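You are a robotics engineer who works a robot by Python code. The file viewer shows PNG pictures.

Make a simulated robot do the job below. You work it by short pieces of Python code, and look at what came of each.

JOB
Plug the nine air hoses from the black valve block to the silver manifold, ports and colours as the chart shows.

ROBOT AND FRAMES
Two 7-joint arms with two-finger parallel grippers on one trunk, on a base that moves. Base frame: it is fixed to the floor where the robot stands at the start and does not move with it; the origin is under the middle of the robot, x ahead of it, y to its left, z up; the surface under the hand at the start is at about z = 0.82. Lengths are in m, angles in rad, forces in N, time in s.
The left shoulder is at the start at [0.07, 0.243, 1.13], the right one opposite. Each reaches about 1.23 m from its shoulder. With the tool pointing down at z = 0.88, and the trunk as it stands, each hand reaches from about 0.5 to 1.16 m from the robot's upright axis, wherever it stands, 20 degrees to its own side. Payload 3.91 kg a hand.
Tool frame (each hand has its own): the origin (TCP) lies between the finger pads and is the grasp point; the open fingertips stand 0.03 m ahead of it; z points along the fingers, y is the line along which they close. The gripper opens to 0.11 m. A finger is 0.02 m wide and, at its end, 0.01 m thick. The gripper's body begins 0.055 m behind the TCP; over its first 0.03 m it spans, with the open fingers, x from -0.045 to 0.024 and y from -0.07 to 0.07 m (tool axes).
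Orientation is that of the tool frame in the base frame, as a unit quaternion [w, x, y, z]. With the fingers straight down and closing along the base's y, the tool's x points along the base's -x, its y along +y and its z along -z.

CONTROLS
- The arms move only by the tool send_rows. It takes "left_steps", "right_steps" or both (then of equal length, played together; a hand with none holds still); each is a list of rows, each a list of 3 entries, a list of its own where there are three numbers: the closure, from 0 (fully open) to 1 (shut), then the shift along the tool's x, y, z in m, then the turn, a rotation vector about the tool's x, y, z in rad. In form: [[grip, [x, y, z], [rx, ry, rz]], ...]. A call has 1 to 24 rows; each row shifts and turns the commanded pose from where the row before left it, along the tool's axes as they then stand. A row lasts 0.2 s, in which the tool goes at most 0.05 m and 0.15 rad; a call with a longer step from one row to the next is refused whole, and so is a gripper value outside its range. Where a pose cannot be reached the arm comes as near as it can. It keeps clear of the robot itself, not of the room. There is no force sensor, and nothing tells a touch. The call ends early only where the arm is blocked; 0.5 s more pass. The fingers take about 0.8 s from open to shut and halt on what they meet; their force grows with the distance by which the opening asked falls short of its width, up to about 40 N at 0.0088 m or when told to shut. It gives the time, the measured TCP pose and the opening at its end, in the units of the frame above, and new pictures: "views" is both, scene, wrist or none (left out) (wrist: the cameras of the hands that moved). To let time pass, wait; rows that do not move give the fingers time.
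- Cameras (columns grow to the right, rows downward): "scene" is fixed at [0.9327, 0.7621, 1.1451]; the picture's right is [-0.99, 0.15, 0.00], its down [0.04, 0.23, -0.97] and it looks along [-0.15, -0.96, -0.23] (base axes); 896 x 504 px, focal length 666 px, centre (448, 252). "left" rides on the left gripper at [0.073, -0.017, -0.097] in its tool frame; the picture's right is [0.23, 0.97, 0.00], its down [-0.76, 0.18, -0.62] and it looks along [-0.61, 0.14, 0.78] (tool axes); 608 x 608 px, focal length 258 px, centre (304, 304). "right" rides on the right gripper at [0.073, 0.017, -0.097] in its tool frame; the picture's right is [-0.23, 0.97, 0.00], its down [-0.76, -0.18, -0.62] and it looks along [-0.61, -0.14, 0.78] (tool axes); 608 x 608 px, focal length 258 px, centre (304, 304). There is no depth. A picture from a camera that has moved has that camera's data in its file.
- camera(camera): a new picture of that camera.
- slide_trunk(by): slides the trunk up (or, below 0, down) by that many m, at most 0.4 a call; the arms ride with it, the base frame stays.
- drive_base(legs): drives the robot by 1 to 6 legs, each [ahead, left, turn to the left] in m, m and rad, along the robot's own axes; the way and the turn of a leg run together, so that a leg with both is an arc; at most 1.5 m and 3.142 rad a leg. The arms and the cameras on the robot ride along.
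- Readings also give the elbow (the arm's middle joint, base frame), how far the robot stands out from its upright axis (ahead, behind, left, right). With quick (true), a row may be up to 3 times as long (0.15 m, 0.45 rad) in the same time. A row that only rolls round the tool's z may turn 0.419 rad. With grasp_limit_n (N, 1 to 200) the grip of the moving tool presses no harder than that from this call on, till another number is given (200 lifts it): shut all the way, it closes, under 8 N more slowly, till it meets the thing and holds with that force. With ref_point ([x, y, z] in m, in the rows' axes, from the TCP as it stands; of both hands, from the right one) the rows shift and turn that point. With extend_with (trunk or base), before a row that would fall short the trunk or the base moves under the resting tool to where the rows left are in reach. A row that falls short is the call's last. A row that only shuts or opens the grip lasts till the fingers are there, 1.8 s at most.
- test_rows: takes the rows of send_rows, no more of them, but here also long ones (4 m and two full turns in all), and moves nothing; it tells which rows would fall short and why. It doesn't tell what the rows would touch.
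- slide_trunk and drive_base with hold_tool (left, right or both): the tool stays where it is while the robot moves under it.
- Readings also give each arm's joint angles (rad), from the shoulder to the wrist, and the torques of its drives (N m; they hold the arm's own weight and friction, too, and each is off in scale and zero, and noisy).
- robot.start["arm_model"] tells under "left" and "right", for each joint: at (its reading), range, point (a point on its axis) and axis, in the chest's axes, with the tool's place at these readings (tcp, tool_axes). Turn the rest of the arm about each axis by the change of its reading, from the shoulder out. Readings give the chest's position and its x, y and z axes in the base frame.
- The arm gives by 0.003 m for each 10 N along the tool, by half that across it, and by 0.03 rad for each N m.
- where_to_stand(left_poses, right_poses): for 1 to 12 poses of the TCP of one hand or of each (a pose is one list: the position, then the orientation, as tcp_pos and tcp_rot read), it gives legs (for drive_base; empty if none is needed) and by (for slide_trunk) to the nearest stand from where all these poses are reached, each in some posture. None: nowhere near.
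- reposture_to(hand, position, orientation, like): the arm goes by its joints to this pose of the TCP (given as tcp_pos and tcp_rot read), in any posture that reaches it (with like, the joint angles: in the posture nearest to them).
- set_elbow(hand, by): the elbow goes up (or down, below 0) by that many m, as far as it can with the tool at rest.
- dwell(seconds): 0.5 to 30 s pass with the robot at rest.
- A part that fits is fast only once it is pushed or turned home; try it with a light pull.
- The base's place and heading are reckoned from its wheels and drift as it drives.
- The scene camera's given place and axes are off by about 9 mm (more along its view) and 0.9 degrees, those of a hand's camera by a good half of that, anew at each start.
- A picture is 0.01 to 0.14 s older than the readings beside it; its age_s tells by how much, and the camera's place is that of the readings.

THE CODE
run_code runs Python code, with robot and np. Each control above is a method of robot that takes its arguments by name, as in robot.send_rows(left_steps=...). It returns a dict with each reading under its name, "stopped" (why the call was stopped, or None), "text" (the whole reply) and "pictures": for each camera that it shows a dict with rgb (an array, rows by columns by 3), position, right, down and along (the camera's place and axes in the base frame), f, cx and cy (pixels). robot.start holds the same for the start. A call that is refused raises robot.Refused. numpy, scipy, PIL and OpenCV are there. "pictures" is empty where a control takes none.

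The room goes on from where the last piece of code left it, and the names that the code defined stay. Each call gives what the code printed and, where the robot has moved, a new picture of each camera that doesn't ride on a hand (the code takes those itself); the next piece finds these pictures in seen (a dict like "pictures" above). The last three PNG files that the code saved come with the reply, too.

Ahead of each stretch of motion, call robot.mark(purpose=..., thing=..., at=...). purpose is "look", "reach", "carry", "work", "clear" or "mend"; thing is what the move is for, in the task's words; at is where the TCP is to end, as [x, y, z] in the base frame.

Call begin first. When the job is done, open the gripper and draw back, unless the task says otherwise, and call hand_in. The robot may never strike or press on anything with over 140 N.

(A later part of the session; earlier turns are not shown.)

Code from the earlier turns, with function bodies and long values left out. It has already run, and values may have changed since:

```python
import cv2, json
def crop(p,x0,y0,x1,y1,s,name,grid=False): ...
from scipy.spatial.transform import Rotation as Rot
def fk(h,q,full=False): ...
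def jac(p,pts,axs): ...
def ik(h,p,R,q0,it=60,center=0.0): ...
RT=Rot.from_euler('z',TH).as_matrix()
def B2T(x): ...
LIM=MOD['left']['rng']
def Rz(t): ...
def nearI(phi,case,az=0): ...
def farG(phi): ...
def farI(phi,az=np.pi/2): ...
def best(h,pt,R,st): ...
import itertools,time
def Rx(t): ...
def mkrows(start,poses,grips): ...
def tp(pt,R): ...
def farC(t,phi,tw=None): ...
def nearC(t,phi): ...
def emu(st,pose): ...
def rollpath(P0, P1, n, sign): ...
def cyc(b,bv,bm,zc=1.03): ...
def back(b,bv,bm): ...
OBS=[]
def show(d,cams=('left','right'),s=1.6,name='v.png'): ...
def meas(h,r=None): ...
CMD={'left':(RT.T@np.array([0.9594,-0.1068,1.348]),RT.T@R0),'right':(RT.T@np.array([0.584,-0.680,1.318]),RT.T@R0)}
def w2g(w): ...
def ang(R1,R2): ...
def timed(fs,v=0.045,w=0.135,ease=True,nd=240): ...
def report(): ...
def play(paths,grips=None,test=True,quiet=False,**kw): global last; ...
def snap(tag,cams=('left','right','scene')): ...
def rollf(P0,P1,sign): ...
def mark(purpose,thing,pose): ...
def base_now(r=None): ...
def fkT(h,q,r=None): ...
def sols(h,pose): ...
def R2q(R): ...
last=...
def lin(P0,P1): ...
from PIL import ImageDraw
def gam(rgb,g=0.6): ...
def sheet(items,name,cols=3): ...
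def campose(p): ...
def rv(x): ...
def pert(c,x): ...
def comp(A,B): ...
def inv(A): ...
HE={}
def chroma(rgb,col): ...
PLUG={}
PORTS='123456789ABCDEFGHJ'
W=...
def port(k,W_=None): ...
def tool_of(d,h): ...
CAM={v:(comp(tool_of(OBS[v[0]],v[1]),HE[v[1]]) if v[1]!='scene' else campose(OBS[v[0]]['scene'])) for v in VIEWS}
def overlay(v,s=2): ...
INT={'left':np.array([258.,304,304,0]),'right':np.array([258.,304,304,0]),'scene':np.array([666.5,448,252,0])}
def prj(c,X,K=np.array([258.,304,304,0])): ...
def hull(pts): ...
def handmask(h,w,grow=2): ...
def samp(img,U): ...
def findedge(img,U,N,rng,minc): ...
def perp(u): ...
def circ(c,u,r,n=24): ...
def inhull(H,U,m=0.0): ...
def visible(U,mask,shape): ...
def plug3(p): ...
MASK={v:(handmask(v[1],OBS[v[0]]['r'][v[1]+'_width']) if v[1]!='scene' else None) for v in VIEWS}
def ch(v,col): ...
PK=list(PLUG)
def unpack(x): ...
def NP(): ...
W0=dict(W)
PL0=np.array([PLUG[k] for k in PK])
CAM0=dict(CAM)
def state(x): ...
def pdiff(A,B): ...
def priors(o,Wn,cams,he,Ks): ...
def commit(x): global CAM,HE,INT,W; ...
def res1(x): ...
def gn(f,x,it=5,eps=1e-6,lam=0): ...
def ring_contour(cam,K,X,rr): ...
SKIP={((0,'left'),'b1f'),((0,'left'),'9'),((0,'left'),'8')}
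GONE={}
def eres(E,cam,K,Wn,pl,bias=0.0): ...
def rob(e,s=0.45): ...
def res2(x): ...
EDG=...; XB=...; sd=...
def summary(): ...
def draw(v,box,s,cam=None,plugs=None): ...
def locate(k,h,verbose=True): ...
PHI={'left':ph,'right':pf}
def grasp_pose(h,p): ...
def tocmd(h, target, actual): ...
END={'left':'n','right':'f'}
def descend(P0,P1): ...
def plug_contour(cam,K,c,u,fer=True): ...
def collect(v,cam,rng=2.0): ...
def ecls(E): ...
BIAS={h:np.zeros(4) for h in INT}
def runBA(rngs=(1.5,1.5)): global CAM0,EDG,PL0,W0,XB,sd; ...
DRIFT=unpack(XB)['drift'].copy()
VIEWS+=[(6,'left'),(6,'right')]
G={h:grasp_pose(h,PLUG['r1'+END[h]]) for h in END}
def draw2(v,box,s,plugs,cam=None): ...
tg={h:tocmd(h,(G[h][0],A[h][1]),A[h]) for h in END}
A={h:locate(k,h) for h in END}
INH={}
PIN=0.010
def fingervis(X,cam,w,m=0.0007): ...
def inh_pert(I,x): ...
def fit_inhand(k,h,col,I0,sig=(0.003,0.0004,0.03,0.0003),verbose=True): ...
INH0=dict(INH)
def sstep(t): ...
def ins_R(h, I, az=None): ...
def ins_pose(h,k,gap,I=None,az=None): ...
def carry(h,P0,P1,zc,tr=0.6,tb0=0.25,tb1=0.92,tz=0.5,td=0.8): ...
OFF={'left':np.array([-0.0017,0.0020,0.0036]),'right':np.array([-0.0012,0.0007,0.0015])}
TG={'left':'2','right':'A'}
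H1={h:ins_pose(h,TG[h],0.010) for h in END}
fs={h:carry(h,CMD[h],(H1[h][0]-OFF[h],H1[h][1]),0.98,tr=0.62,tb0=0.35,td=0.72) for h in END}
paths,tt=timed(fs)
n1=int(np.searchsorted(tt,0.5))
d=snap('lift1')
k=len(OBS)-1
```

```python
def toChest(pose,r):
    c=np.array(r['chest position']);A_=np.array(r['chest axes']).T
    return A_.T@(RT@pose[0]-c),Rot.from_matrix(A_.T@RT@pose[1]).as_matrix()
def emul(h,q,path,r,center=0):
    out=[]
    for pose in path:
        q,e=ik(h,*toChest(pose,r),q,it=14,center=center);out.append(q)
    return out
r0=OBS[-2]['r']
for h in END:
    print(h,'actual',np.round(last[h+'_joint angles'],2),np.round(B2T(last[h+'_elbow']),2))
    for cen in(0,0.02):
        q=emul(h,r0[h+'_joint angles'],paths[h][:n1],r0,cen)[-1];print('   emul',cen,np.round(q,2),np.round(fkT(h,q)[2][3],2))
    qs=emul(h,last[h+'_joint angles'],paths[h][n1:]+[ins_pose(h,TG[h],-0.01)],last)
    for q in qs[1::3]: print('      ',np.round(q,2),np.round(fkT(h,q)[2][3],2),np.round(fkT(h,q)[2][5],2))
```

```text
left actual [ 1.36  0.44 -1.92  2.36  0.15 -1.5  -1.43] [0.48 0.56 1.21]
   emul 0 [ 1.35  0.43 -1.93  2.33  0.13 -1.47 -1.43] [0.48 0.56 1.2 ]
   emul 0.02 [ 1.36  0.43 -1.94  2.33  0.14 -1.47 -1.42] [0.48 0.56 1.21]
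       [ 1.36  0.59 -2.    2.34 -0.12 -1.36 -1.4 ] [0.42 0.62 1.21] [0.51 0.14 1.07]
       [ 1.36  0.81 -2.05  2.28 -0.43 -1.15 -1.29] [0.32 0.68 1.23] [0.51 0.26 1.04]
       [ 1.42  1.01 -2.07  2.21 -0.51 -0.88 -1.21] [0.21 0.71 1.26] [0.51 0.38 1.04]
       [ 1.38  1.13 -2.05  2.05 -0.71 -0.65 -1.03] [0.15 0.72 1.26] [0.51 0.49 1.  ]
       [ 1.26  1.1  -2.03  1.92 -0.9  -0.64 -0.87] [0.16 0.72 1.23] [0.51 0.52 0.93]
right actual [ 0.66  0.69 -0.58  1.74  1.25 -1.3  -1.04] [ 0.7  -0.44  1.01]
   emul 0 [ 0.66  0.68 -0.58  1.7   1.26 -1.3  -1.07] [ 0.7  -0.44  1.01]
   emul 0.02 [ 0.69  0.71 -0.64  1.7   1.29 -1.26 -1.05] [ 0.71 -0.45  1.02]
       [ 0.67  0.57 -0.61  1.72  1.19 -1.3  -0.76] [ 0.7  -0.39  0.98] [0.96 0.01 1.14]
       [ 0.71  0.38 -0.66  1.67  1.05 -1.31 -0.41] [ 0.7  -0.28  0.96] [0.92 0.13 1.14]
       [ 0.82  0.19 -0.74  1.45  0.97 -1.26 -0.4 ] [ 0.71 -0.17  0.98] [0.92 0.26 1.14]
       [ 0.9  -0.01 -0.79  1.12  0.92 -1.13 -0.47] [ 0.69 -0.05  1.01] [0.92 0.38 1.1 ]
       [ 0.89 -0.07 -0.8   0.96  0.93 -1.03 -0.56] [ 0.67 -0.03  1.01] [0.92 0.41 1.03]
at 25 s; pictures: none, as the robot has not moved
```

```python
def unprj(cam,K,u,v): return cam[0],cam[1]@np.array([(u-K[1])/K[0],(v-K[2])/K[0],1])
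def hit(cam,K,u,v,ax,val):
    o,d_=unprj(cam,K,u,v);return o+d_*(val-o[ax])/d_[ax]
print('housing',hit(HE['left'],INT['left'],186/1.6,531/1.6,2,-0.055),hit(HE['left'],INT['left'],800/1.6,617/1.6,2,-0.055),hit(HE['right'],INT['right'],(1080-972)/1.6,654/1.6,2,-0.055),hit(HE['right'],INT['right'],(1845-972)/1.6,548/1.6,2,-0.055))
k=len(OBS)-1
for h in END: locate(k,h)
def tri2(obs):
    A_=np.zeros((3,3));b=np.zeros(3)
    for v,u,w in obs:
        o,d_=unprj(CAM[v],INT[v[1]],u,w);d_/=np.linalg.norm(d_);M=np.eye(3)-np.outer(d_,d_);A_+=M;b+=M@o
    return np.linalg.solve(A_,b)
print('chart bottom',tri2([((0,'left'),130.5,214.3),((2,'scene'),313.5,310)]),'top',tri2([((0,'left'),1.5,400.5),((2,'scene'),212,144.5),((k,'right'),(1035-972)/1.6,628/1.6)]),'top left',tri2([((2,'left'),580/1.6,552/1.6),((2,'scene'),6,169)]))
print('plate',hit(CAM[5,'right'],INT['right'],(1174-972)/1.6,388/1.6,2,0.822),hit(CAM[5,'right'],INT['right'],(1209-972)/1.6,632/1.6,2,0.822))
def boxpts(x,y,z,n=(3,5,3)): return np.array(list(itertools.product(np.linspace(*x,n[0]),np.linspace(*y,n[1]),np.linspace(*z,n[2]))))
def handpts(h,w):
    P_=[boxpts((-.01,.01),(sg*w/2,sg*(w/2+.0105)),(0.008,.03),(2,2,3)) for sg in(-1,1)]+[boxpts((-.01,.01),(sg*w/2,sg*(w/2+.017)),(-.055,.008),(2,2,5)) for sg in(-1,1)]
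    P_+=[boxpts((-.024,.024),(-.058,.058),(-.08,-.055),(3,7,2)),boxpts((-.045,-.024),(-.035,.035),(-.095,-.055)),boxpts((-.028,.028),(-.045,.045),(-.135,-.08))]
    P_=np.vstack(P_);P_=np.c_[P_,np.zeros(len(P_))]
    return np.vstack([P_,[[*(HE[h][0]+[0.006,0,-0.008]),0.024],[0.05,0,-0.125,0.02],[0,0,-0.15,0.04],[0,0,-0.19,0.048]]])
def boxd(X,lo,hi):
    q=np.maximum(lo-X,X-hi);return np.linalg.norm(np.maximum(q,0),axis=1)+np.minimum(q.max(1),0)
CHB=np.array([1.015,0.165,0.82]);CHS=0.53
ARCH={}
def clear(h,pose,w,q=None):
    P_=handpts(h,w);X=pose[0]+P_[:,:3]@pose[1].T;r=P_[:,3];nf=64
    if q is not None:
        pts=fkT(h,q)[2];t=np.linspace(0.1,1,9)[:,None]
        X=np.vstack([X,pts[5]+(pts[3]-pts[5])*t,pts[3]+(pts[1]-pts[3])*t[:5]]);r=np.r_[r,np.linspace(0.042,0.066,9),[0.06]*5]
    o={}
    o['table']=(boxd(X,np.array([0.62,-1.2,0.7]),np.array([1.23,0.62,0.82]))-r)[nf:].min()
    o['blocks']=min((boxd(X,np.array([a-0.042,0.216,0.8]),np.array([a+0.022,0.583,0.8595]))-r)[nf:].min() for a in(0.7194,0.9196))
    n=np.array([1,0,-CHS])/np.hypot(1,CHS);e=np.array([CHS,0,1])/np.hypot(1,CHS);Y=np.c_[(X-CHB)@n,X[:,1],(X-CHB)@e]
    o['chart']=(boxd(Y,np.array([0,CHB[1],0]),np.array([0.004,0.63,0.305]))-r).min()
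    o['wall']=(1.25-X[:,0]-r).min()
    o['others']=min((boxd(X,np.array([0.62,-1.0,0.8]),np.array([0.98,-0.29,0.89]))-r).min(),(boxd(X,np.array([1.03,-0.9,0.8]),np.array([1.22,-0.45,1.09]))-r).min())
    if ARCH:
        Z=np.vstack(list(ARCH.values()));o['arch']=(np.linalg.norm(X[nf:,None]-Z[None],axis=2)-r[nf:,None]).min()-0.003
    return o
def check(h,path,w,q0=None):
    qs=emul(h,q0 if q0 is not None else last[h+'_joint angles'],path,last);cs=[clear(h,p,w,q) for p,q in zip(path,qs)]
    Q=np.array(qs);mg=np.minimum(Q-LIM[:,0],LIM[:,1]-Q)
    o={k:round(float(min(c[k] for c in cs))*1e3) for k in cs[0]};o['jm']=(int(mg.min(0).argmin())+1,round(float(mg.min()),2));o['q2max']=round(float(Q[:,1].max()),2);o['dq']=round(float(np.abs(np.diff(Q,axis=0)).max()),2) if len(Q)>1 else 0
    return o,qs[-1]
def ret(h,P0,P1):
    # from the released plug back to above the next plug
    I=INH0[h];c0=P0[0]+P0[1]@I[0];c1=P1[0]+P1[1]@I[0];C=(lambda t:nearC(t,PHI[h])) if h=='left' else (lambda t:farC(t,PHI[h]))
    e0=Rot.from_matrix(P0[1]@C(1).T).as_rotvec();e1=Rot.from_matrix(P1[1]@C(0).T).as_rotvec()
    def f(t):
        r=np.clip((t-0.16)/0.84,0,1);R=rv(e0*(1-r)+e1*r)@C(1-r)
        if h=='left':
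            out=np.sin(np.pi/2*min(1,t/0.2));ab=c0[0]-0.07*out;s=sstep((t-0.6)/0.4)
            a=ab*(1-s)+c1[0]*s;b=c0[1]+(c1[1]-c0[1])*sstep((t-0.08)/0.75)
            z=c0[2]+0.035*sstep(t/0.35);z=z*(1-s)+c1[2]*s
        else:
            out=np.sin(np.pi/2*min(1,t/0.2));bb=c0[1]-0.04*out
            b=bb+(c1[1]-bb)*sstep((t-0.06)/0.62);a=c0[0]+(c1[0]-c0[0])*sstep((t-0.42)/0.58)
            s=sstep((t-0.55)/0.45);z=(c0[2]+0.06*np.sin(np.pi/2*min(1,t/0.35)))*(1-s)+c1[2]*s
        return (np.array([a,b,z])-R@I[0],R)
    return f
JOBS=[('r1','2','A'),('y3','4','B'),('b3','1','C'),('r2','6','D'),('y2','3','E'),('b2','8','F'),('y1','9','G'),('b1','5','H'),('r3','7','J')]
def samples(f,n=22): return [f(t) for t in np.linspace(0,1,n+1)[1:]]
def simall(h,q,rest):
    j=1 if h=='left' else 2
    o,q=check(h,rest+[ins_pose(h,JOBS[0][j],-0.01)],0.014,q);print('  rest',o,np.round(fkT(h,q)[2][3],2))
    for prev,job in zip(JOBS[:-1],JOBS[1:]):
        p=PLUG[job[0]+END[h]].copy()
        if job[0]=='b1' and h=='right': p[:2]-=[0.1,0.02]
        g=grasp_pose(h,p);pre=(g[0]+[0,0,0.045],g[1])
        path=samples(ret(h,ins_pose(h,prev[j],-0.01),pre))+[g]+samples(carry(h,g,ins_pose(h,job[j],0.01),1.0,tr=0.62,tb0=0.35,td=0.72),26)+[ins_pose(h,job[j],-0.01)]
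        o,q=check(h,path,0.026,q);print('  ',job,o,np.round(fkT(h,q)[2][3],2))
for h,ups in(('left',[0]),('right',[0,0.1,0.18])):
    Q,E,Wr,m=sols(h,CMD[h]);qn=np.array(last[h+'_joint angles'])
    for up in ups:
        cost=np.abs(E[:,2]-last[h+'_elbow'][2]-up)*20+np.linalg.norm(Q-qn,axis=1);q=Q[cost.argmin()];print(h,up,np.round(q,2))
        simall(h,q,paths[h][n1:])
```

```text
housing [ 0.0221 -0.055  -0.055 ] [ 0.0233  0.0539 -0.055 ] [ 0.0227 -0.0545 -0.055 ] [ 0.023   0.0548 -0.055 ]
  left n 207 res 0.34 vs read [-1.3  0.4  0.6 -0.5  0.2  1.9] bias -0.16 sd [0.12 0.18 0.13] vs cmd [-2.6  2.5  3.6  5.6  5.5  8.1]
  right n 140 res 0.29 vs read [ 1.1 -0.4  0.3 -0.6 -1.7  2. ] bias -0.54 sd [0.32 0.2  0.23] vs cmd [-1.6  0.   1.8  1.8 -2.3  0.9]
chart bottom [1.0108 0.1632 0.8255] top [1.1596 0.1799 1.084 ] top left [1.113  0.5762 1.0842]
plate [1.2017 0.1847 0.822 ] [1.0567 0.1681 0.822 ]
left 0 [ 1.38  0.42 -1.95  2.32  0.15 -1.46 -1.41]
  rest {'table': 31, 'blocks': 45, 'chart': 297, 'wall': 523, 'others': 357, 'jm': (4, 0.17), 'q2max': 1.12, 'dq': 0.13} [0.16 0.72 1.23]
   ('y3', '4', 'B') {'table': 31, 'blocks': 45, 'chart': 297, 'wall': 455, 'others': 96, 'jm': (3, 0.0), 'q2max': 1.19, 'dq': 0.21} [0.31 0.69 1.31]
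   ('b3', '1', 'C') {'table': 31, 'blocks': 45, 'chart': 262, 'wall': 451, 'others': 275, 'jm': (3, 0.0), 'q2max': 1.02, 'dq': 0.19} [0.23 0.71 1.31]
   ('r2', '6', 'D') {'table': 31, 'blocks': 45, 'chart': 276, 'wall': 418, 'others': 193, 'jm': (3, 0.0), 'q2max': 1.09, 'dq': 0.2} [0.38 0.66 1.31]
   ('y2', '3', 'E') {'table': 31, 'blocks': 45, 'chart': 297, 'wall': 445, 'others': 63, 'jm': (3, 0.0), 'q2max': 0.92, 'dq': 0.2} [0.28 0.7  1.31]
   ('b2', '8', 'F') {'table': 31, 'blocks': 45, 'chart': 231, 'wall': 432, 'others': 323, 'jm': (3, 0.0), 'q2max': 1.0, 'dq': 0.19} [0.45 0.61 1.3 ]
   ('y1', '9', 'G') {'table': 31, 'blocks': 46, 'chart': 298, 'wall': 435, 'others': 30, 'jm': (3, 0.0), 'q2max': 0.6, 'dq': 0.16} [0.48 0.58 1.3 ]
   ('b1', '5', 'H') {'table': 31, 'blocks': 43, 'chart': 243, 'wall': 451, 'others': 376, 'jm': (3, 0.0), 'q2max': 0.8, 'dq': 0.23} [0.34 0.68 1.31]
   ('r3', '7', 'J') {'table': 31, 'blocks': 45, 'chart': 297, 'wall': 427, 'others': 132, 'jm': (3, 0.0), 'q2max': 0.86, 'dq': 0.16} [0.41 0.64 1.3 ]
right 0 [ 0.69  0.68 -0.6   1.69  1.27 -1.29 -1.07]
  rest {'table': 68, 'blocks': 28, 'chart': 77, 'wall': 205, 'others': 9, 'jm': (2, 0.34), 'q2max': 0.64, 'dq': 0.15} [ 0.68 -0.03  1.01]
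   ('y3', '4', 'B') {'table': 32, 'blocks': 28, 'chart': 77, 'wall': 108, 'others': 19, 'jm': (2, 0.37), 'q2max': 1.1, 'dq': 0.23} [ 0.71 -0.08  1.01]
   ('b3', '1', 'C') {'table': 32, 'blocks': 28, 'chart': 66, 'wall': 106, 'others': 59, 'jm': (2, 0.49), 'q2max': 0.88, 'dq': 0.21} [ 0.73 -0.14  1.02]
   ('r2', '6', 'D') {'table': 32, 'blocks': 28, 'chart': 77, 'wall': 75, 'others': 75, 'jm': (2, 0.6), 'q2max': 1.03, 'dq': 0.24} [ 0.76 -0.18  1.04]
   ('y2', '3', 'E') {'table': 32, 'blocks': 28, 'chart': 77, 'wall': 101, 'others': 75, 'jm': (4, 0.56), 'q2max': 1.27, 'dq': 0.26} [ 0.78 -0.23  1.07]
   ('b2', '8', 'F') {'table': 32, 'blocks': 28, 'chart': 13, 'wall': 87, 'others': 129, 'jm': (4, 0.71), 'q2max': 0.86, 'dq': 0.23} [ 0.8  -0.27  1.1 ]
   ('y1', '9', 'G') {'table': 32, 'blocks': 42, 'chart': 78, 'wall': 92, 'others': 53, 'jm': (4, 0.55), 'q2max': 1.33, 'dq': 0.27} [ 0.81 -0.31  1.15]
   ('b1', '5', 'H') {'table': 32, 'blocks': 41, 'chart': 23, 'wall': 193, 'others': 182, 'jm': (3, 0.53), 'q2max': 0.88, 'dq': 0.18} [ 0.82 -0.34  1.18]
   ('r3', '7', 'J') {'table': 32, 'blocks': 73, 'chart': 78, 'wall': 82, 'others': 133, 'jm': (4, 0.58), 'q2max': 1.16, 'dq': 0.25} [ 0.83 -0.36  1.22]
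right 0.1 [ 0.88  0.82 -0.93  1.69  1.42 -1.08 -1.02]
  rest {'table': 68, 'blocks': 28, 'chart': 77, 'wall': 205, 'others': 92, 'jm': (2, 0.41), 'q2max': 0.79, 'dq': 0.16} [ 0.72 -0.05  1.05]
   ('y3', '4', 'B') {'table': 32, 'blocks': 28, 'chart': 77, 'wall': 108, 'others': 87, 'jm': (2, 0.45), 'q2max': 1.19, 'dq': 0.26} [ 0.75 -0.1   1.07]
   ('b3', '1', 'C') {'table': 32, 'blocks': 28, 'chart': 66, 'wall': 106, 'others': 133, 'jm': (2, 0.56), 'q2max': 0.94, 'dq': 0.23} [ 0.78 -0.15  1.09]
   ('r2', '6', 'D') {'table': 32, 'blocks': 28, 'chart': 77, 'wall': 75, 'others': 137, 'jm': (4, 0.62), 'q2max': 1.07, 'dq': 0.26} [ 0.8  -0.19  1.13]
   ('y2', '3', 'E') {'table': 32, 'blocks': 28, 'chart': 77, 'wall': 101, 'others': 75, 'jm': (4, 0.56), 'q2max': 1.29, 'dq': 0.28} [ 0.82 -0.22  1.18]
   ('b2', '8', 'F') {'table': 32, 'blocks': 28, 'chart': 13, 'wall': 87, 'others': 200, 'jm': (3, 0.43), 'q2max': 0.85, 'dq': 0.25} [ 0.84 -0.24  1.23]
   ('y1', '9', 'G') {'table': 32, 'blocks': 42, 'chart': 78, 'wall': 92, 'others': 53, 'jm': (3, 0.41), 'q2max': 1.31, 'dq': 0.27} [ 0.85 -0.24  1.3 ]
   ('b1', '5', 'H') {'table': 32, 'blocks': 41, 'chart': 23, 'wall': 193, 'others': 277, 'jm': (3, 0.0), 'q2max': 0.75, 'dq': 0.17} [ 0.85 -0.25  1.35]
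   ('r3', '7', 'J') {'table': 32, 'blocks': 73, 'chart': 78, 'wall': 82, 'others': 134, 'jm': (3, 0.0), 'q2max': 1.03, 'dq': 0.3} [ 0.84 -0.27  1.37]
right 0.18 [ 1.16  0.91 -1.34  1.69  1.59 -0.86 -1.  ]
  rest {'table': 68, 'blocks': 28, 'chart': 77, 'wall': 205, 'others': 176, 'jm': (2, 0.46), 'q2max': 0.88, 'dq': 0.18} [ 0.76 -0.06  1.11]
   ('y3', '4', 'B') {'table': 32, 'blocks': 28, 'chart': 77, 'wall': 108, 'others': 106, 'jm': (2, 0.5), 'q2max': 1.22, 'dq': 0.28} [ 0.79 -0.1   1.15]
   ('b3', '1', 'C') {'table': 32, 'blocks': 28, 'chart': 66, 'wall': 106, 'others': 189, 'jm': (3, 0.51), 'q2max': 0.94, 'dq': 0.25} [ 0.81 -0.13  1.19]
   ('r2', '6', 'D') {'table': 32, 'blocks': 28, 'chart': 77, 'wall': 75, 'others': 173, 'jm': (3, 0.38), 'q2max': 1.02, 'dq': 0.27} [ 0.83 -0.14  1.27]
   ('y2', '3', 'E') {'table': 32, 'blocks': 28, 'chart': 77, 'wall': 101, 'others': 75, 'jm': (3, 0.11), 'q2max': 1.19, 'dq': 0.27} [ 0.83 -0.13  1.34]
   ('b2', '8', 'F') {'table': 32, 'blocks': 28, 'chart': 13, 'wall': 87, 'others': 294, 'jm': (3, 0.0), 'q2max': 0.66, 'dq': 0.36} [ 0.83 -0.15  1.37]
   ('y1', '9', 'G') {'table': 32, 'blocks': 42, 'chart': 78, 'wall': 92, 'others': 53, 'jm': (3, 0.0), 'q2max': 1.2, 'dq': 0.32} [ 0.84 -0.2   1.36]
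   ('b1', '5', 'H') {'table': 32, 'blocks': 41, 'chart': 23, 'wall': 193, 'others': 303, 'jm': (2, 0.0), 'q2max': 0.6, 'dq': 0.36} [ 0.84 -0.22  1.38]
   ('r3', '7', 'J') {'table': 32, 'blocks': 73, 'chart': 78, 'wall': 82, 'others': 134, 'jm': (3, 0.0), 'q2max': 1.03, 'dq': 0.31} [ 0.84 -0.27  1.37]
at 25 s; pictures: none, as the robot has not moved
```

```python
cb=np.array([1.008,0.163,0.82]);ct_=np.array([1.1596,0.1799,1.084]);cl=np.array([1.113,0.5762,1.0842])
e_up=(ct_-cb);Hc=np.linalg.norm(e_up);e_up/=Hc;e_l=cl-ct_;e_l-=e_up*(e_l@e_up);Wc=np.linalg.norm(e_l);e_l/=Wc;e_n=np.cross(e_l,e_up)
print(e_up,e_l,e_n,Hc,Wc)
_clear=clear
def clear(h,pose,w,q=None):
    o=_clear(h,pose,w,q)
    P_=handpts(h,w);X=pose[0]+P_[:,:3]@pose[1].T-cb
    o['chart']=(boxd(np.c_[X@e_n,X@e_l,X@e_up],np.array([0,0,0]),np.array([0.004,Wc,Hc]))-P_[:,3]).min()
    return o
mark('carry','red air hose to ports 2 and A',H1['left'])
last=robot.set_elbow(hand='right',by=0.07);print(last['stopped']);report()
for h in END: print(h,check(h,paths[h][n1:],0.014)[0])
play({h:paths[h][n1:] for h in END})
d=snap('hover1');k=len(OBS)-1
show(d)
```

```text
[0.4972 0.0554 0.8659] [-0.1155  0.9933  0.0027] [ 0.8599  0.1014 -0.5003] 0.30490026238099577 0.39902910603038644
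None
  left gp [0.693  0.0727 0.9852] err mm [-1.4  2.1  1.9] mrad [6. 4. 5.] w 0.0134 q [ 1.36  0.44 -1.93  2.35  0.14 -1.5  -1.43] elb [0.48 0.56 1.21]
  right gp [1.0002 0.0758 0.9825] err mm [-2.9  0.1  1.7] mrad [ 2. -0. -1.] w 0.0135 q [ 0.79  0.8  -0.8   1.74  1.36 -1.15 -1.  ] elb [ 0.72 -0.48  1.07]
left {'table': 47, 'blocks': 47, 'chart': 248, 'wall': 523, 'others': 357, 'jm': (4, 0.18), 'q2max': 1.13, 'dq': 0.12}
right {'table': 86, 'blocks': 47, 'chart': 49, 'wall': 205, 'others': 63, 'jm': (2, 0.39), 'q2max': 0.74, 'dq': 0.16}
t 29.9 rows 13
  left gp [0.7147 0.5201 0.8946] err mm [-3.8  2.7  3.2] mrad [0. 3. 4.] w 0.0134 q [ 1.28  1.13 -2.02  1.98 -0.84 -0.64 -0.93] elb [0.14 0.71 1.24]
  right gp [0.9228 0.5525 0.8915] err mm [1.6 0.2 0.4] mrad [-2.  1.  4.] w 0.0135 q [ 0.97  0.01 -0.98  1.02  1.07 -0.97 -0.46] elb [ 0.71 -0.06  1.04]
at 30 s; pictures: scene, v.png
```

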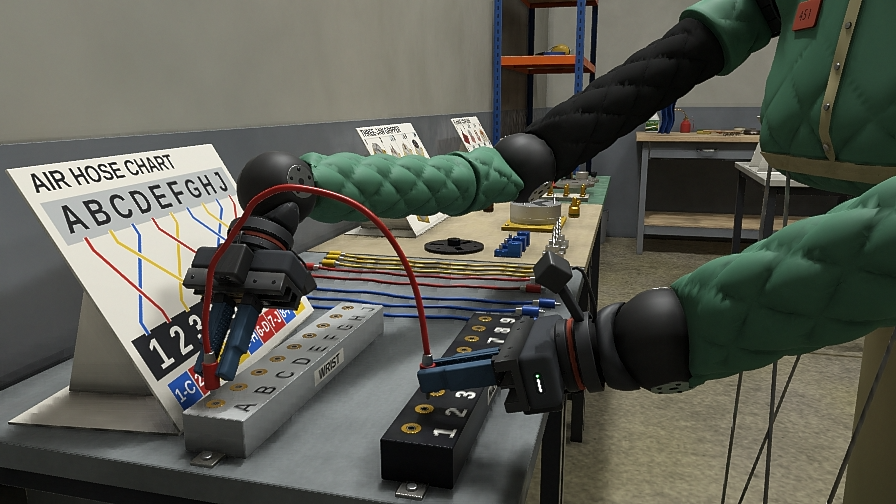

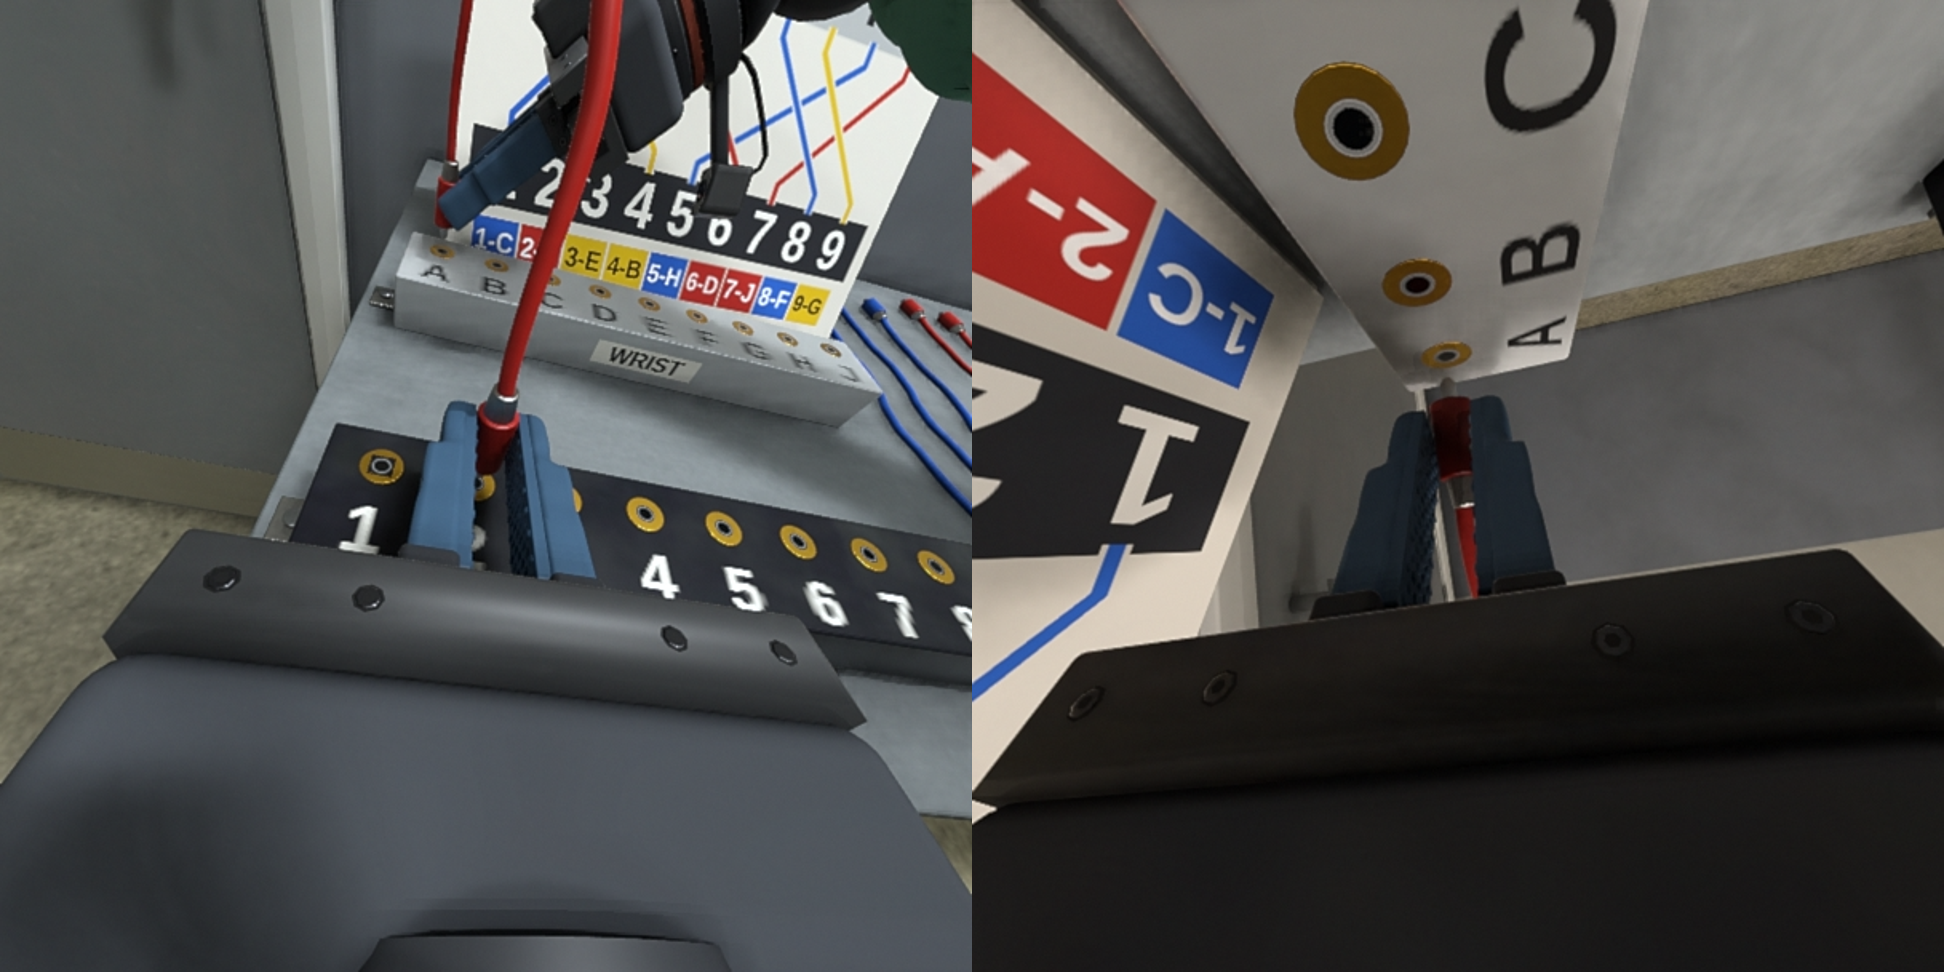

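```python
_handmask=handmask
HELD={}
def heldmask(k,h):
    d=OBS[k];m=_handmask(h,d['r'][h+'_width'])
    if d['r'][h+'_width']<0.016:
        c,u=INH[h];pts=np.vstack([circ(c+u*0.013,u,0.0085),circ(c-u*0.024,u,0.0085)]);cv2.fillConvexPoly(m,hull(prj(HE[h],pts,INT[h])-0.5),1,shift=3)
        pts=np.vstack([circ(c,u,0.0035),circ(c+u*0.024,u,0.0035)]);cv2.fillConvexPoly(m,hull(prj(HE[h],pts,INT[h])-0.5),1,shift=3)
    return m
def locate(k,h,verbose=True,rngs=(4.0,2.0,1.5)):
    v=(k,h);d=OBS[k];MASK[v]=heldmask(k,h);T0=tool_of(d,h);T=T0;pl=np.array([PLUG[q] for q in PK]);x=np.zeros(7)
    for rng in rngs:
        E=collect(v,comp(T,HE[h]),rng);b=BIAS[h][ecls(E)]
        f=lambda x:np.r_[rob(eres(E,comp(pert(T0,x),HE[h]),INT[h],W,pl,b+x[6]),0.45*max(1,rng/1.5)),x[:3]/0.0009,x[3:6]/0.0016,x[6]/0.2]
        x,sd_,c=gn(f,x,4);T=pert(T0,x)
    e=eres(E,comp(T,HE[h]),INT[h],W,pl,b+x[6]);CAM[v]=comp(T,HE[h])
    if verbose: print(' ',h,'n',len(E),'res %.2f'%(np.median(np.abs(e))*1.48 if len(e) else -1),'vs read',np.round(x[:6]*1e3,1),'bias %.2f'%x[6],'sd',np.round(sd_[:3]*1e3,2),'vs cmd',np.round(pdiff(T,d['cmd'][h])*1e3,1))
    return T
k=len(OBS)-1
for h in END: locate(k,h);VIEWS.append((k,h))
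runBA((2,1.5));W['L']=0.026
print({q:np.round(v,5) for q,v in W.items()},INT,unpack(XB)['he'])
A={h:locate(k,h) for h in END}
for h in END: INH[h]=fit_inhand(k,h,'r',INH0[h])
def tipinfo(A,TG):
    for h in TG:
        c=A[h][0]+A[h][1]@INH[h][0];u=A[h][1]@INH[h][1];print('  tip',h,TG[h],np.round((c+u*0.023-port(TG[h]))*1e3,2),'axis',np.round(u[:2]*1e3))
tipinfo(A,TG)
SC=CAM[2,'scene']
def held(A): return [(A[h][0]+A[h][1]@INH[h][0],A[h][1]@INH[h][1]) for h in A]
def look(k,cam,X,half,s,plugs):
    c=SC if cam=='scene' else CAM[k,cam];u=prj(c,X,INT[cam]).round().astype(int);box=np.array([u[0]-half,u[1]-half,u[0]+half,u[1]+half])
    im=crop(gam(OBS[k][cam]['rgb'],0.75),*box,s,None);dr=ImageDraw.Draw(im)
    def dots(U,col):
        for x,y in (np.atleast_2d(U)-box[:2])*s: dr.ellipse([x-1.2,y-1.2,x+1.2,y+1.2],fill=col)
    for c_,u_ in plugs:
        if (c_-c[0])@c[1][:,2]>0.03: dots(plug_contour(c,INT[cam],c_,u_)[2],(0,255,0));dots(prj(c,c_+u_*np.array([[0.013],[0.018],[0.023]]),INT[cam]),(255,0,255))
    for q in PORTS:
        if (port(q)-c[0])@c[1][:,2]>0.03: dots(ring_contour(c,INT[cam],port(q),W['rr'])[1],(0,255,255))
    return im
def hoverpics(k,A,TG,name='a.png'):
    pl=held(A);X={h:port(TG[h])+[0,0,0.018] for h in TG}
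    sheet([look(k,'scene',X['left'],35,7.5,pl),look(k,'left',X['left'],50,5.25,pl),look(k,'left',X['right'],35,7.5,pl),look(k,'scene',X['right'],35,7.5,pl),look(k,'right',X['right'],50,5.25,pl)],name,3)
hoverpics(k,A,TG)
```

```text
left n 277 res 0.35 vs read [-1.8 -0.5  0.2  2.9  0.4  1.2] bias -0.18 sd [0.09 0.08 0.09] vs cmd [-5.7  2.   3.4  3.3  3.9  5.4]
  right n 73 res 0.23 vs read [-1.2  0.2  0.2  0.4  0.4  2.8] bias -0.54 sd [0.1  0.16 0.15] vs cmd [ 0.3  0.2  0.6 -1.2  2.   6. ]
cost 1115.0134442106582 n 3278 bias {'left': array([ 0.533 ,  0.5809,  0.2875, -0.2177]), 'right': array([ 0.5827,  0.6395,  0.4173, -0.4282]), 'scene': array([ 0.2311,  0.0736,  0.    , -0.2762])}
{'z0': np.float64(0.82024), 'r': np.float64(0.00742), 'L': np.float64(0.026), 'zt': np.float64(0.85939), 'rr': np.float64(0.00882), 'pitch': np.float64(0.03999), 'V': array([ 0.7202,  0.3995, -0.0046]), 'M': array([ 0.9203,  0.3987, -0.0045]), 'rf': np.float64(0.0056)} {'left': array([257.8086, 303.7159, 303.7185,  -0.0005]), 'right': array([257.8401, 303.9209, 304.4032,   0.0001]), 'scene': array([665.9653, 448.1254, 252.29  ,   0.0004])} {'left': array([ 0.0042, -0.0022, -0.0038,  0.001 , -0.0047,  0.0074]), 'right': array([-0.0039,  0.0006,  0.0076,  0.0029, -0.0008, -0.003 ])}
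  left n 288 res 0.30 vs read [-0.9 -0.4  0.   1.7 -0.4 -0.2] bias -0.07 sd [0.08 0.07 0.09] vs cmd [-4.7  2.1  3.3  2.2  3.1  3.9]
  right n 117 res 0.22 vs read [-0.3  0.5 -0.1  0.4  0.8  0.3] bias -0.06 sd [0.09 0.07 0.09] vs cmd [ 1.2  0.4  0.3 -1.2  2.4  3.5]
 inhand left ds,dn mm -1.17 -0.05 pitch -19 mrad dy 0.05 bias -0.12 n [ 2  3  0 12] res [-0.35, -0.09, -0.07] 0.27
 inhand right ds,dn mm -0.68 0.22 pitch 34 mrad dy -0.02 bias -0.26 n [ 2 12  0  9] res [0.1, -0.15, -0.09] 0.15
  tip left 2 [-4.11  0.17 10.62] axis [-9.  2.]
  tip right A [ 1.39 -0.71  8.08] axis [ -2. -25.]
at 30 s; pictures: a.png
```

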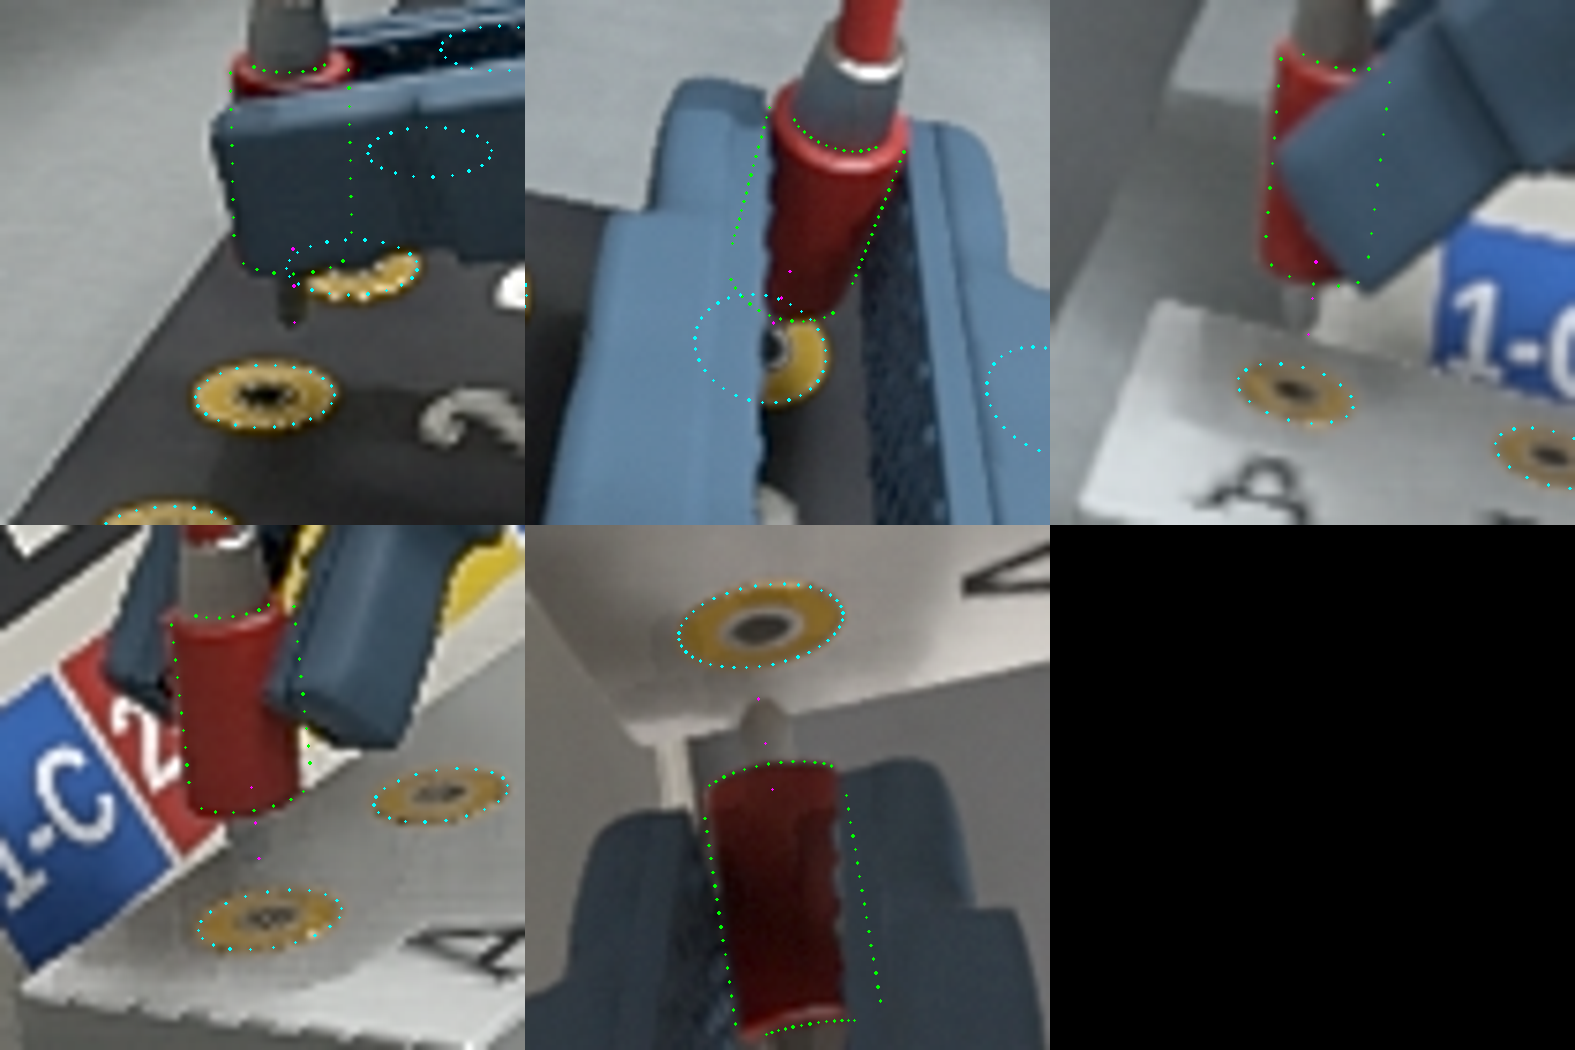

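```python
pl=held(A);X=port('A')+[0,0,0.018]
sheet([look(k,'left',X,22,17,[]),look(k,'left',X,22,17,pl),look(k,'scene',X,22,17,[]),look(k,'scene',X,22,17,pl)],'a.png',2)
```

```text
at 30 s; pictures: a.png
```

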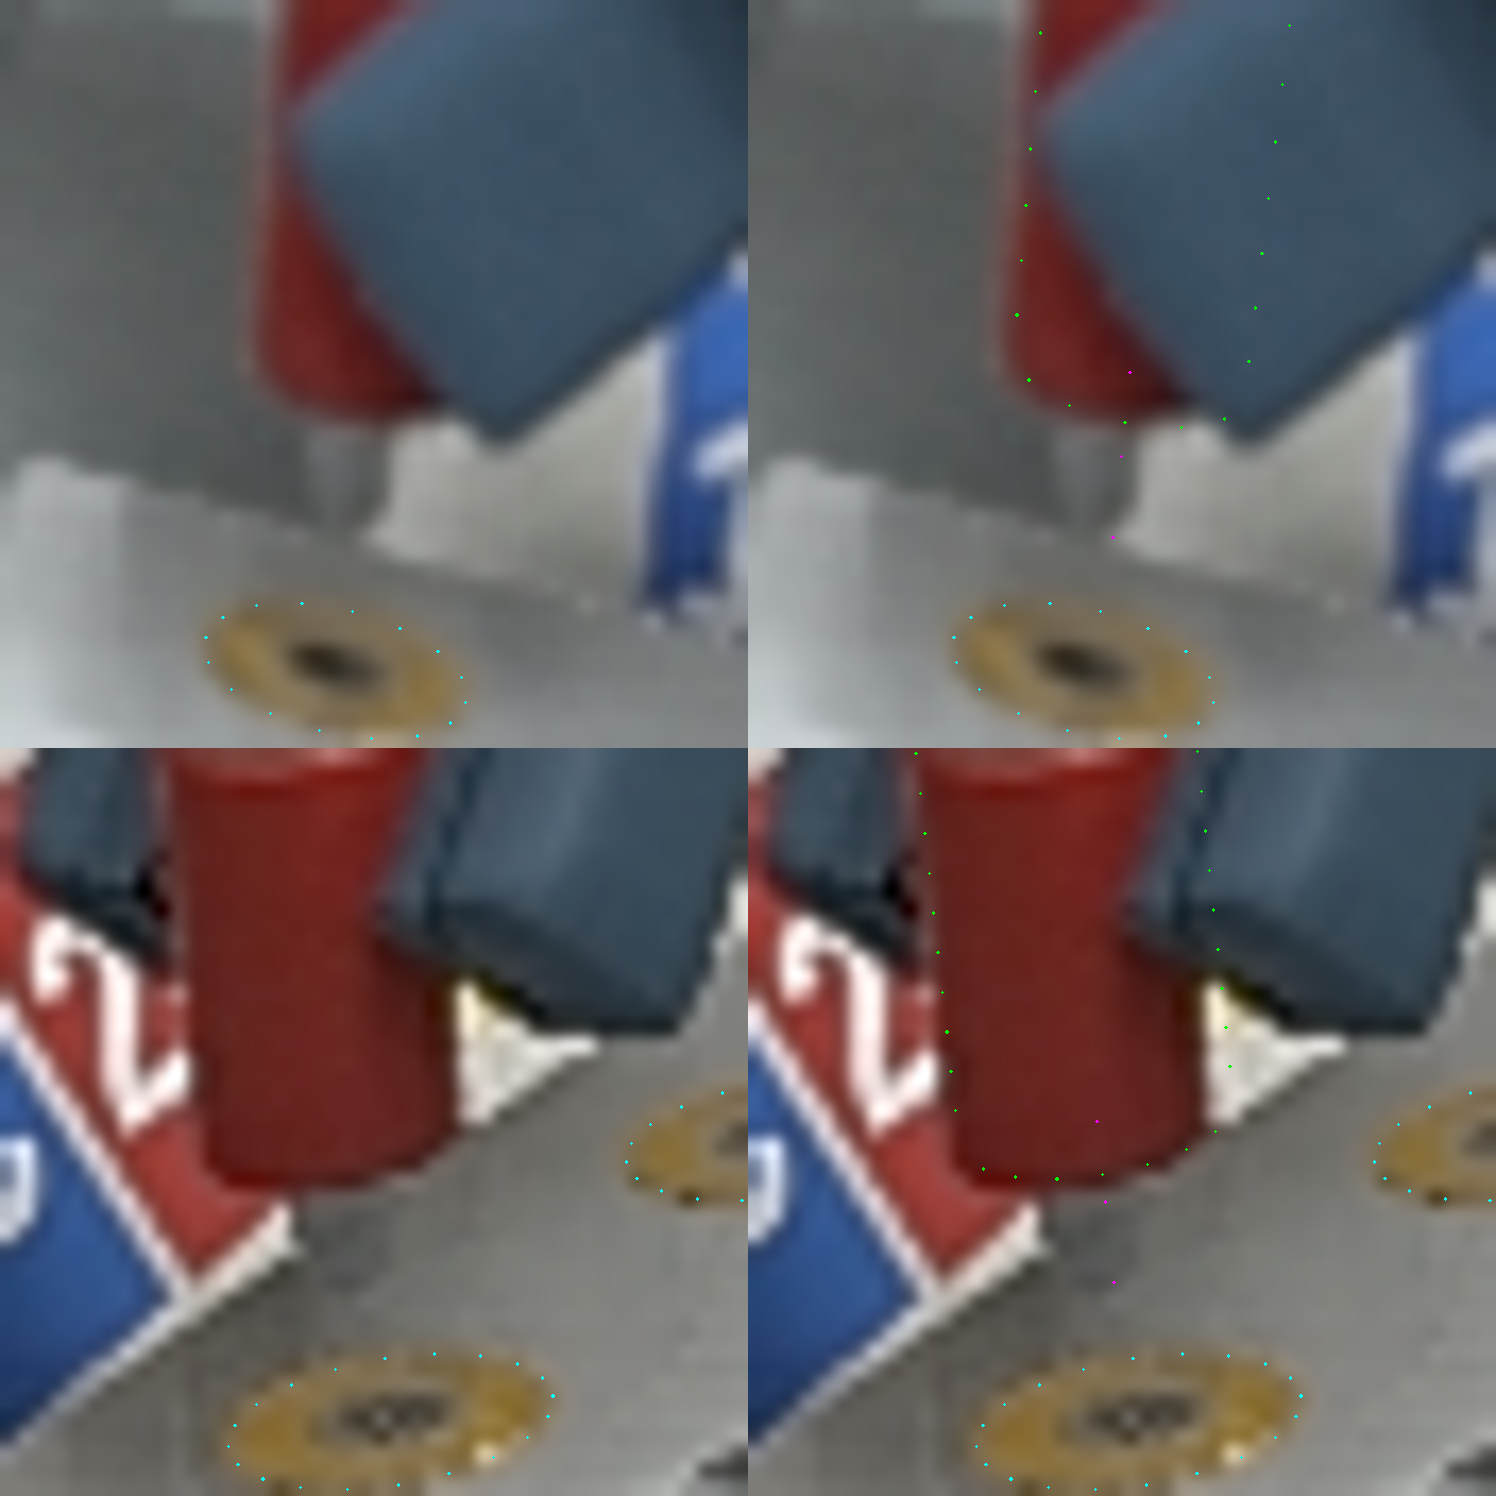

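```python
INH['right']=fit_inhand(k,'right','r',INH0['right'],sig=(0.003,0.0004,0.01,0.0003))
CORR={'left':np.array([0.0003,0,0]),'right':np.array([0,0.0012,-0.0004])}
def tipoff(A,h,q):
    return A[h][0]+A[h][1]@(INH[h][0]+0.023*INH[h][1])+CORR[h]-port(q)
for h in END: print(h,tipoff(A,h,TG[h])*1e3)
def shift(h,dv): return (CMD[h][0]+np.array(dv),CMD[h][1])
dv={h:np.array([0,0,0.002])-tipoff(A,h,TG[h]) for h in END}
mark('carry','red air hose to ports 2 and A',shift('left',dv['left']))
play({h:[shift(h,dv[h]*[0.8,0.8,0.5]),shift(h,dv[h])] for h in END})
d=snap('mouth1');k=len(OBS)-1
A={h:locate(k,h) for h in END}
for h in END: print(h,tipoff(A,h,TG[h])*1e3)
def held(A): return [(A[h][0]+A[h][1]@INH[h][0]+CORR[h],A[h][1]@INH[h][1]) for h in A]
def hoverpics(k,A,TG,name='a.png',ov=True):
    pl=held(A) if ov else [];X={h:port(TG[h])+[0,0,0.012] for h in TG}
    sheet([look(k,'scene',X['left'],26,10,pl),look(k,'left',X['left'],43,6,pl),look(k,'left',X['right'],26,10,pl),look(k,'scene',X['right'],26,10,pl),look(k,'right',X['right'],43,6,pl)],name,3)
hoverpics(k,A,TG)
```

```text
inhand right ds,dn mm -0.83 0.29 pitch 6 mrad dy -0.01 bias -0.36 n [ 2 12  0  9] res [0.11, -0.2, -0.16] 0.17
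left [-3.8052  0.1674 10.6192]
right [1.3773 1.0638 7.8252]
t 30.9 rows 2
  left gp [0.7189 0.5194 0.8858] err mm [-3.4  2.1  3. ] mrad [1. 0. 4.] w 0.0134 q [ 1.27  1.11 -2.01  1.96 -0.86 -0.65 -0.92] elb [0.15 0.72 1.23]
  right gp [0.9201 0.5526 0.8862] err mm [0.3 1.4 0.9] mrad [-2.  3.  6.] w 0.0135 q [ 0.96  0.01 -0.98  1.02  1.06 -0.97 -0.46] elb [ 0.71 -0.06  1.04]
  left n 289 res 0.31 vs read [-1.1 -0.   0.5  0.7  1.9  0.6] bias -0.09 sd [0.08 0.07 0.08] vs cmd [-4.1  2.9  3.4  1.9  2.8  4.3]
  right n 112 res 0.25 vs read [ 0.8 -0.  -0.4  0.3  0.5 -0.6] bias -0.08 sd [0.08 0.08 0.08] vs cmd [ 0.8  0.9  0.4 -1.4  3.4  3.3]
left [0.5353 0.8119 2.089 ]
right [-0.4015  0.4352  2.0636]
at 31 s; pictures: scene, a.png
```

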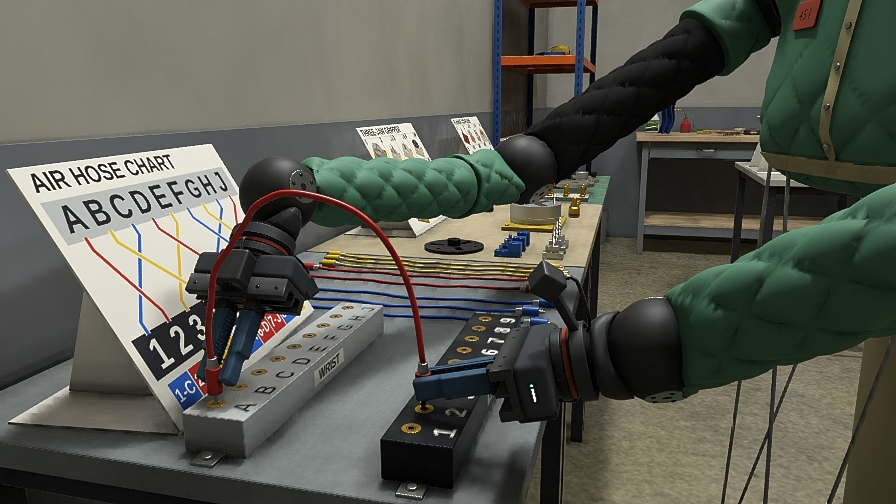

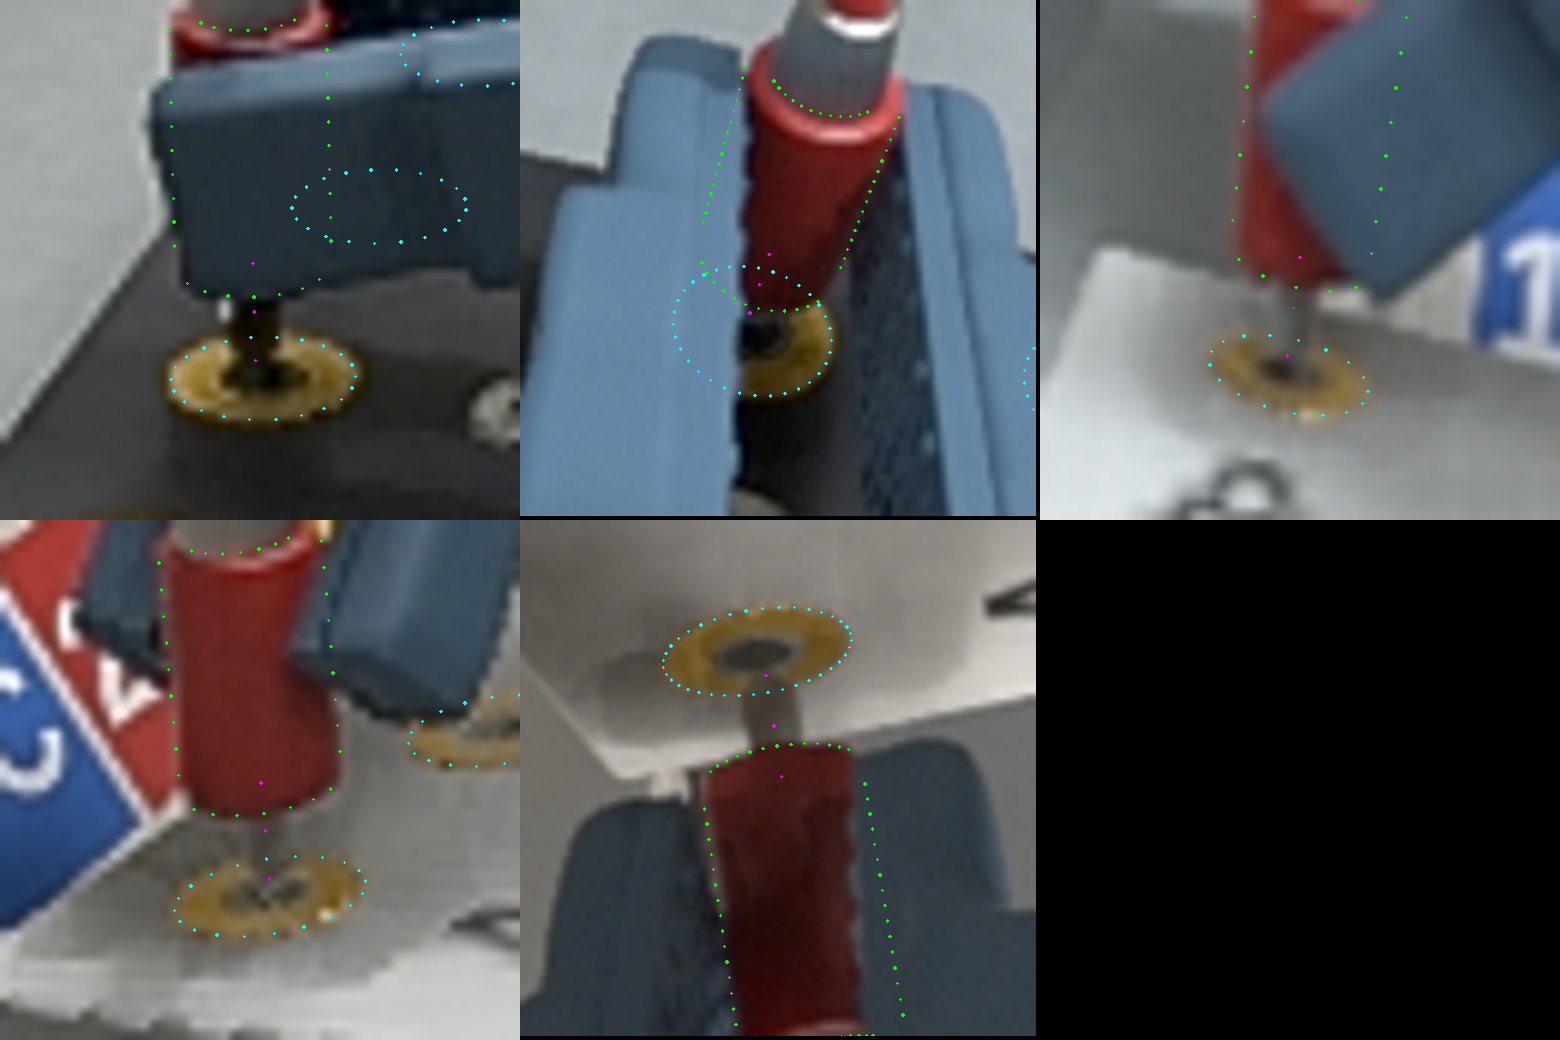

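```python
def force(h,r1,r0):
    q=np.array(r1[h+'_joint angles']);p,R,pts,axs=fk(h,q,True);J=jac(p+0.028*R[:,2],pts,axs)[:3]
    dt=np.array(r1[h+'_joint torques'])-np.array(r0[h+'_joint torques']);wv=1/np.array([2,2,1.2,1.2,0.3,0.3,0.3])
    return RT.T@np.linalg.lstsq(J.T*wv[:,None],dt*wv,rcond=None)[0]
r0=last
dv={h:np.array([0,0,-0.012])-tipoff(A,h,TG[h]) for h in END}
mark('work','red air hose into ports 2 and A',shift('left',dv['left']))
play({h:[shift(h,dv[h]*[1,1,0.25]),shift(h,dv[h]*[1,1,0.65]),shift(h,dv[h])] for h in END})
d=snap('in1');k=len(OBS)-1
A={h:locate(k,h) for h in END}
INH1=dict(INH)
for h in END:
    print(h,'F',force(h,last,r0),np.array(last[h+'_joint torques'])-r0[h+'_joint torques']);INH[h]=fit_inhand(k,h,'r',INH1[h],sig=(0.003,0.0004,0.02,0.0003));print(h,tipoff(A,h,TG[h])*1e3)
hoverpics(k,A,TG)
```

```text
t 31.9 rows 3
  left gp [0.718  0.5204 0.8747] err mm [-3.9  3.8  5.7] mrad [  4. -11.   7.] w 0.0134 q [ 1.24  1.1  -2.    1.94 -0.89 -0.66 -0.9 ] elb [0.15 0.71 1.22]
  right gp [0.921  0.5518 0.8778] err mm [0.6 0.8 6.3] mrad [13. -3.  4.] w 0.0135 q [ 0.95  0.   -0.98  1.01  1.07 -0.95 -0.49] elb [ 0.7  -0.06  1.03]
  left n 279 res 0.32 vs read [-1.1 -0.7 -0.4  2.1  1.6  0.9] bias -0.10 sd [0.07 0.07 0.07] vs cmd [-4.6  2.9  6.2  4.6 -8.6  8. ]
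  right n 74 res 0.21 vs read [ 0.8 -0.4 -0.   0.   0.4 -0.4] bias -0.14 sd [0.09 0.12 0.1 ] vs cmd [ 0.7  0.7  6.3 13.6 -2.1  3.1]
left F [ 0.5474 -1.9999 -9.584 ] [-6.76 -1.65 -5.71 -0.71  0.71  1.63  0.  ]
 inhand left ds,dn mm -0.07 -0.01 pitch -0 mrad dy 0.01 bias -0.04 n [ 2  0  0 12] res [-0.33, 0.0] 0.25
left [-0.093   0.1132 -8.7814]
right F [ -1.4794  -1.2643 -13.5075] [-9.54  4.36 -7.68 -7.09 -0.37 -2.14  0.1 ]
 inhand right ds,dn mm -0.21 0.02 pitch 3 mrad dy 0.05 bias -0.03 n [1 1 0 9] res [0.21, -0.27, -0.01] 0.12
right [ 0.0233  0.3531 -5.5349]
at 32 s; pictures: scene, a.png
```

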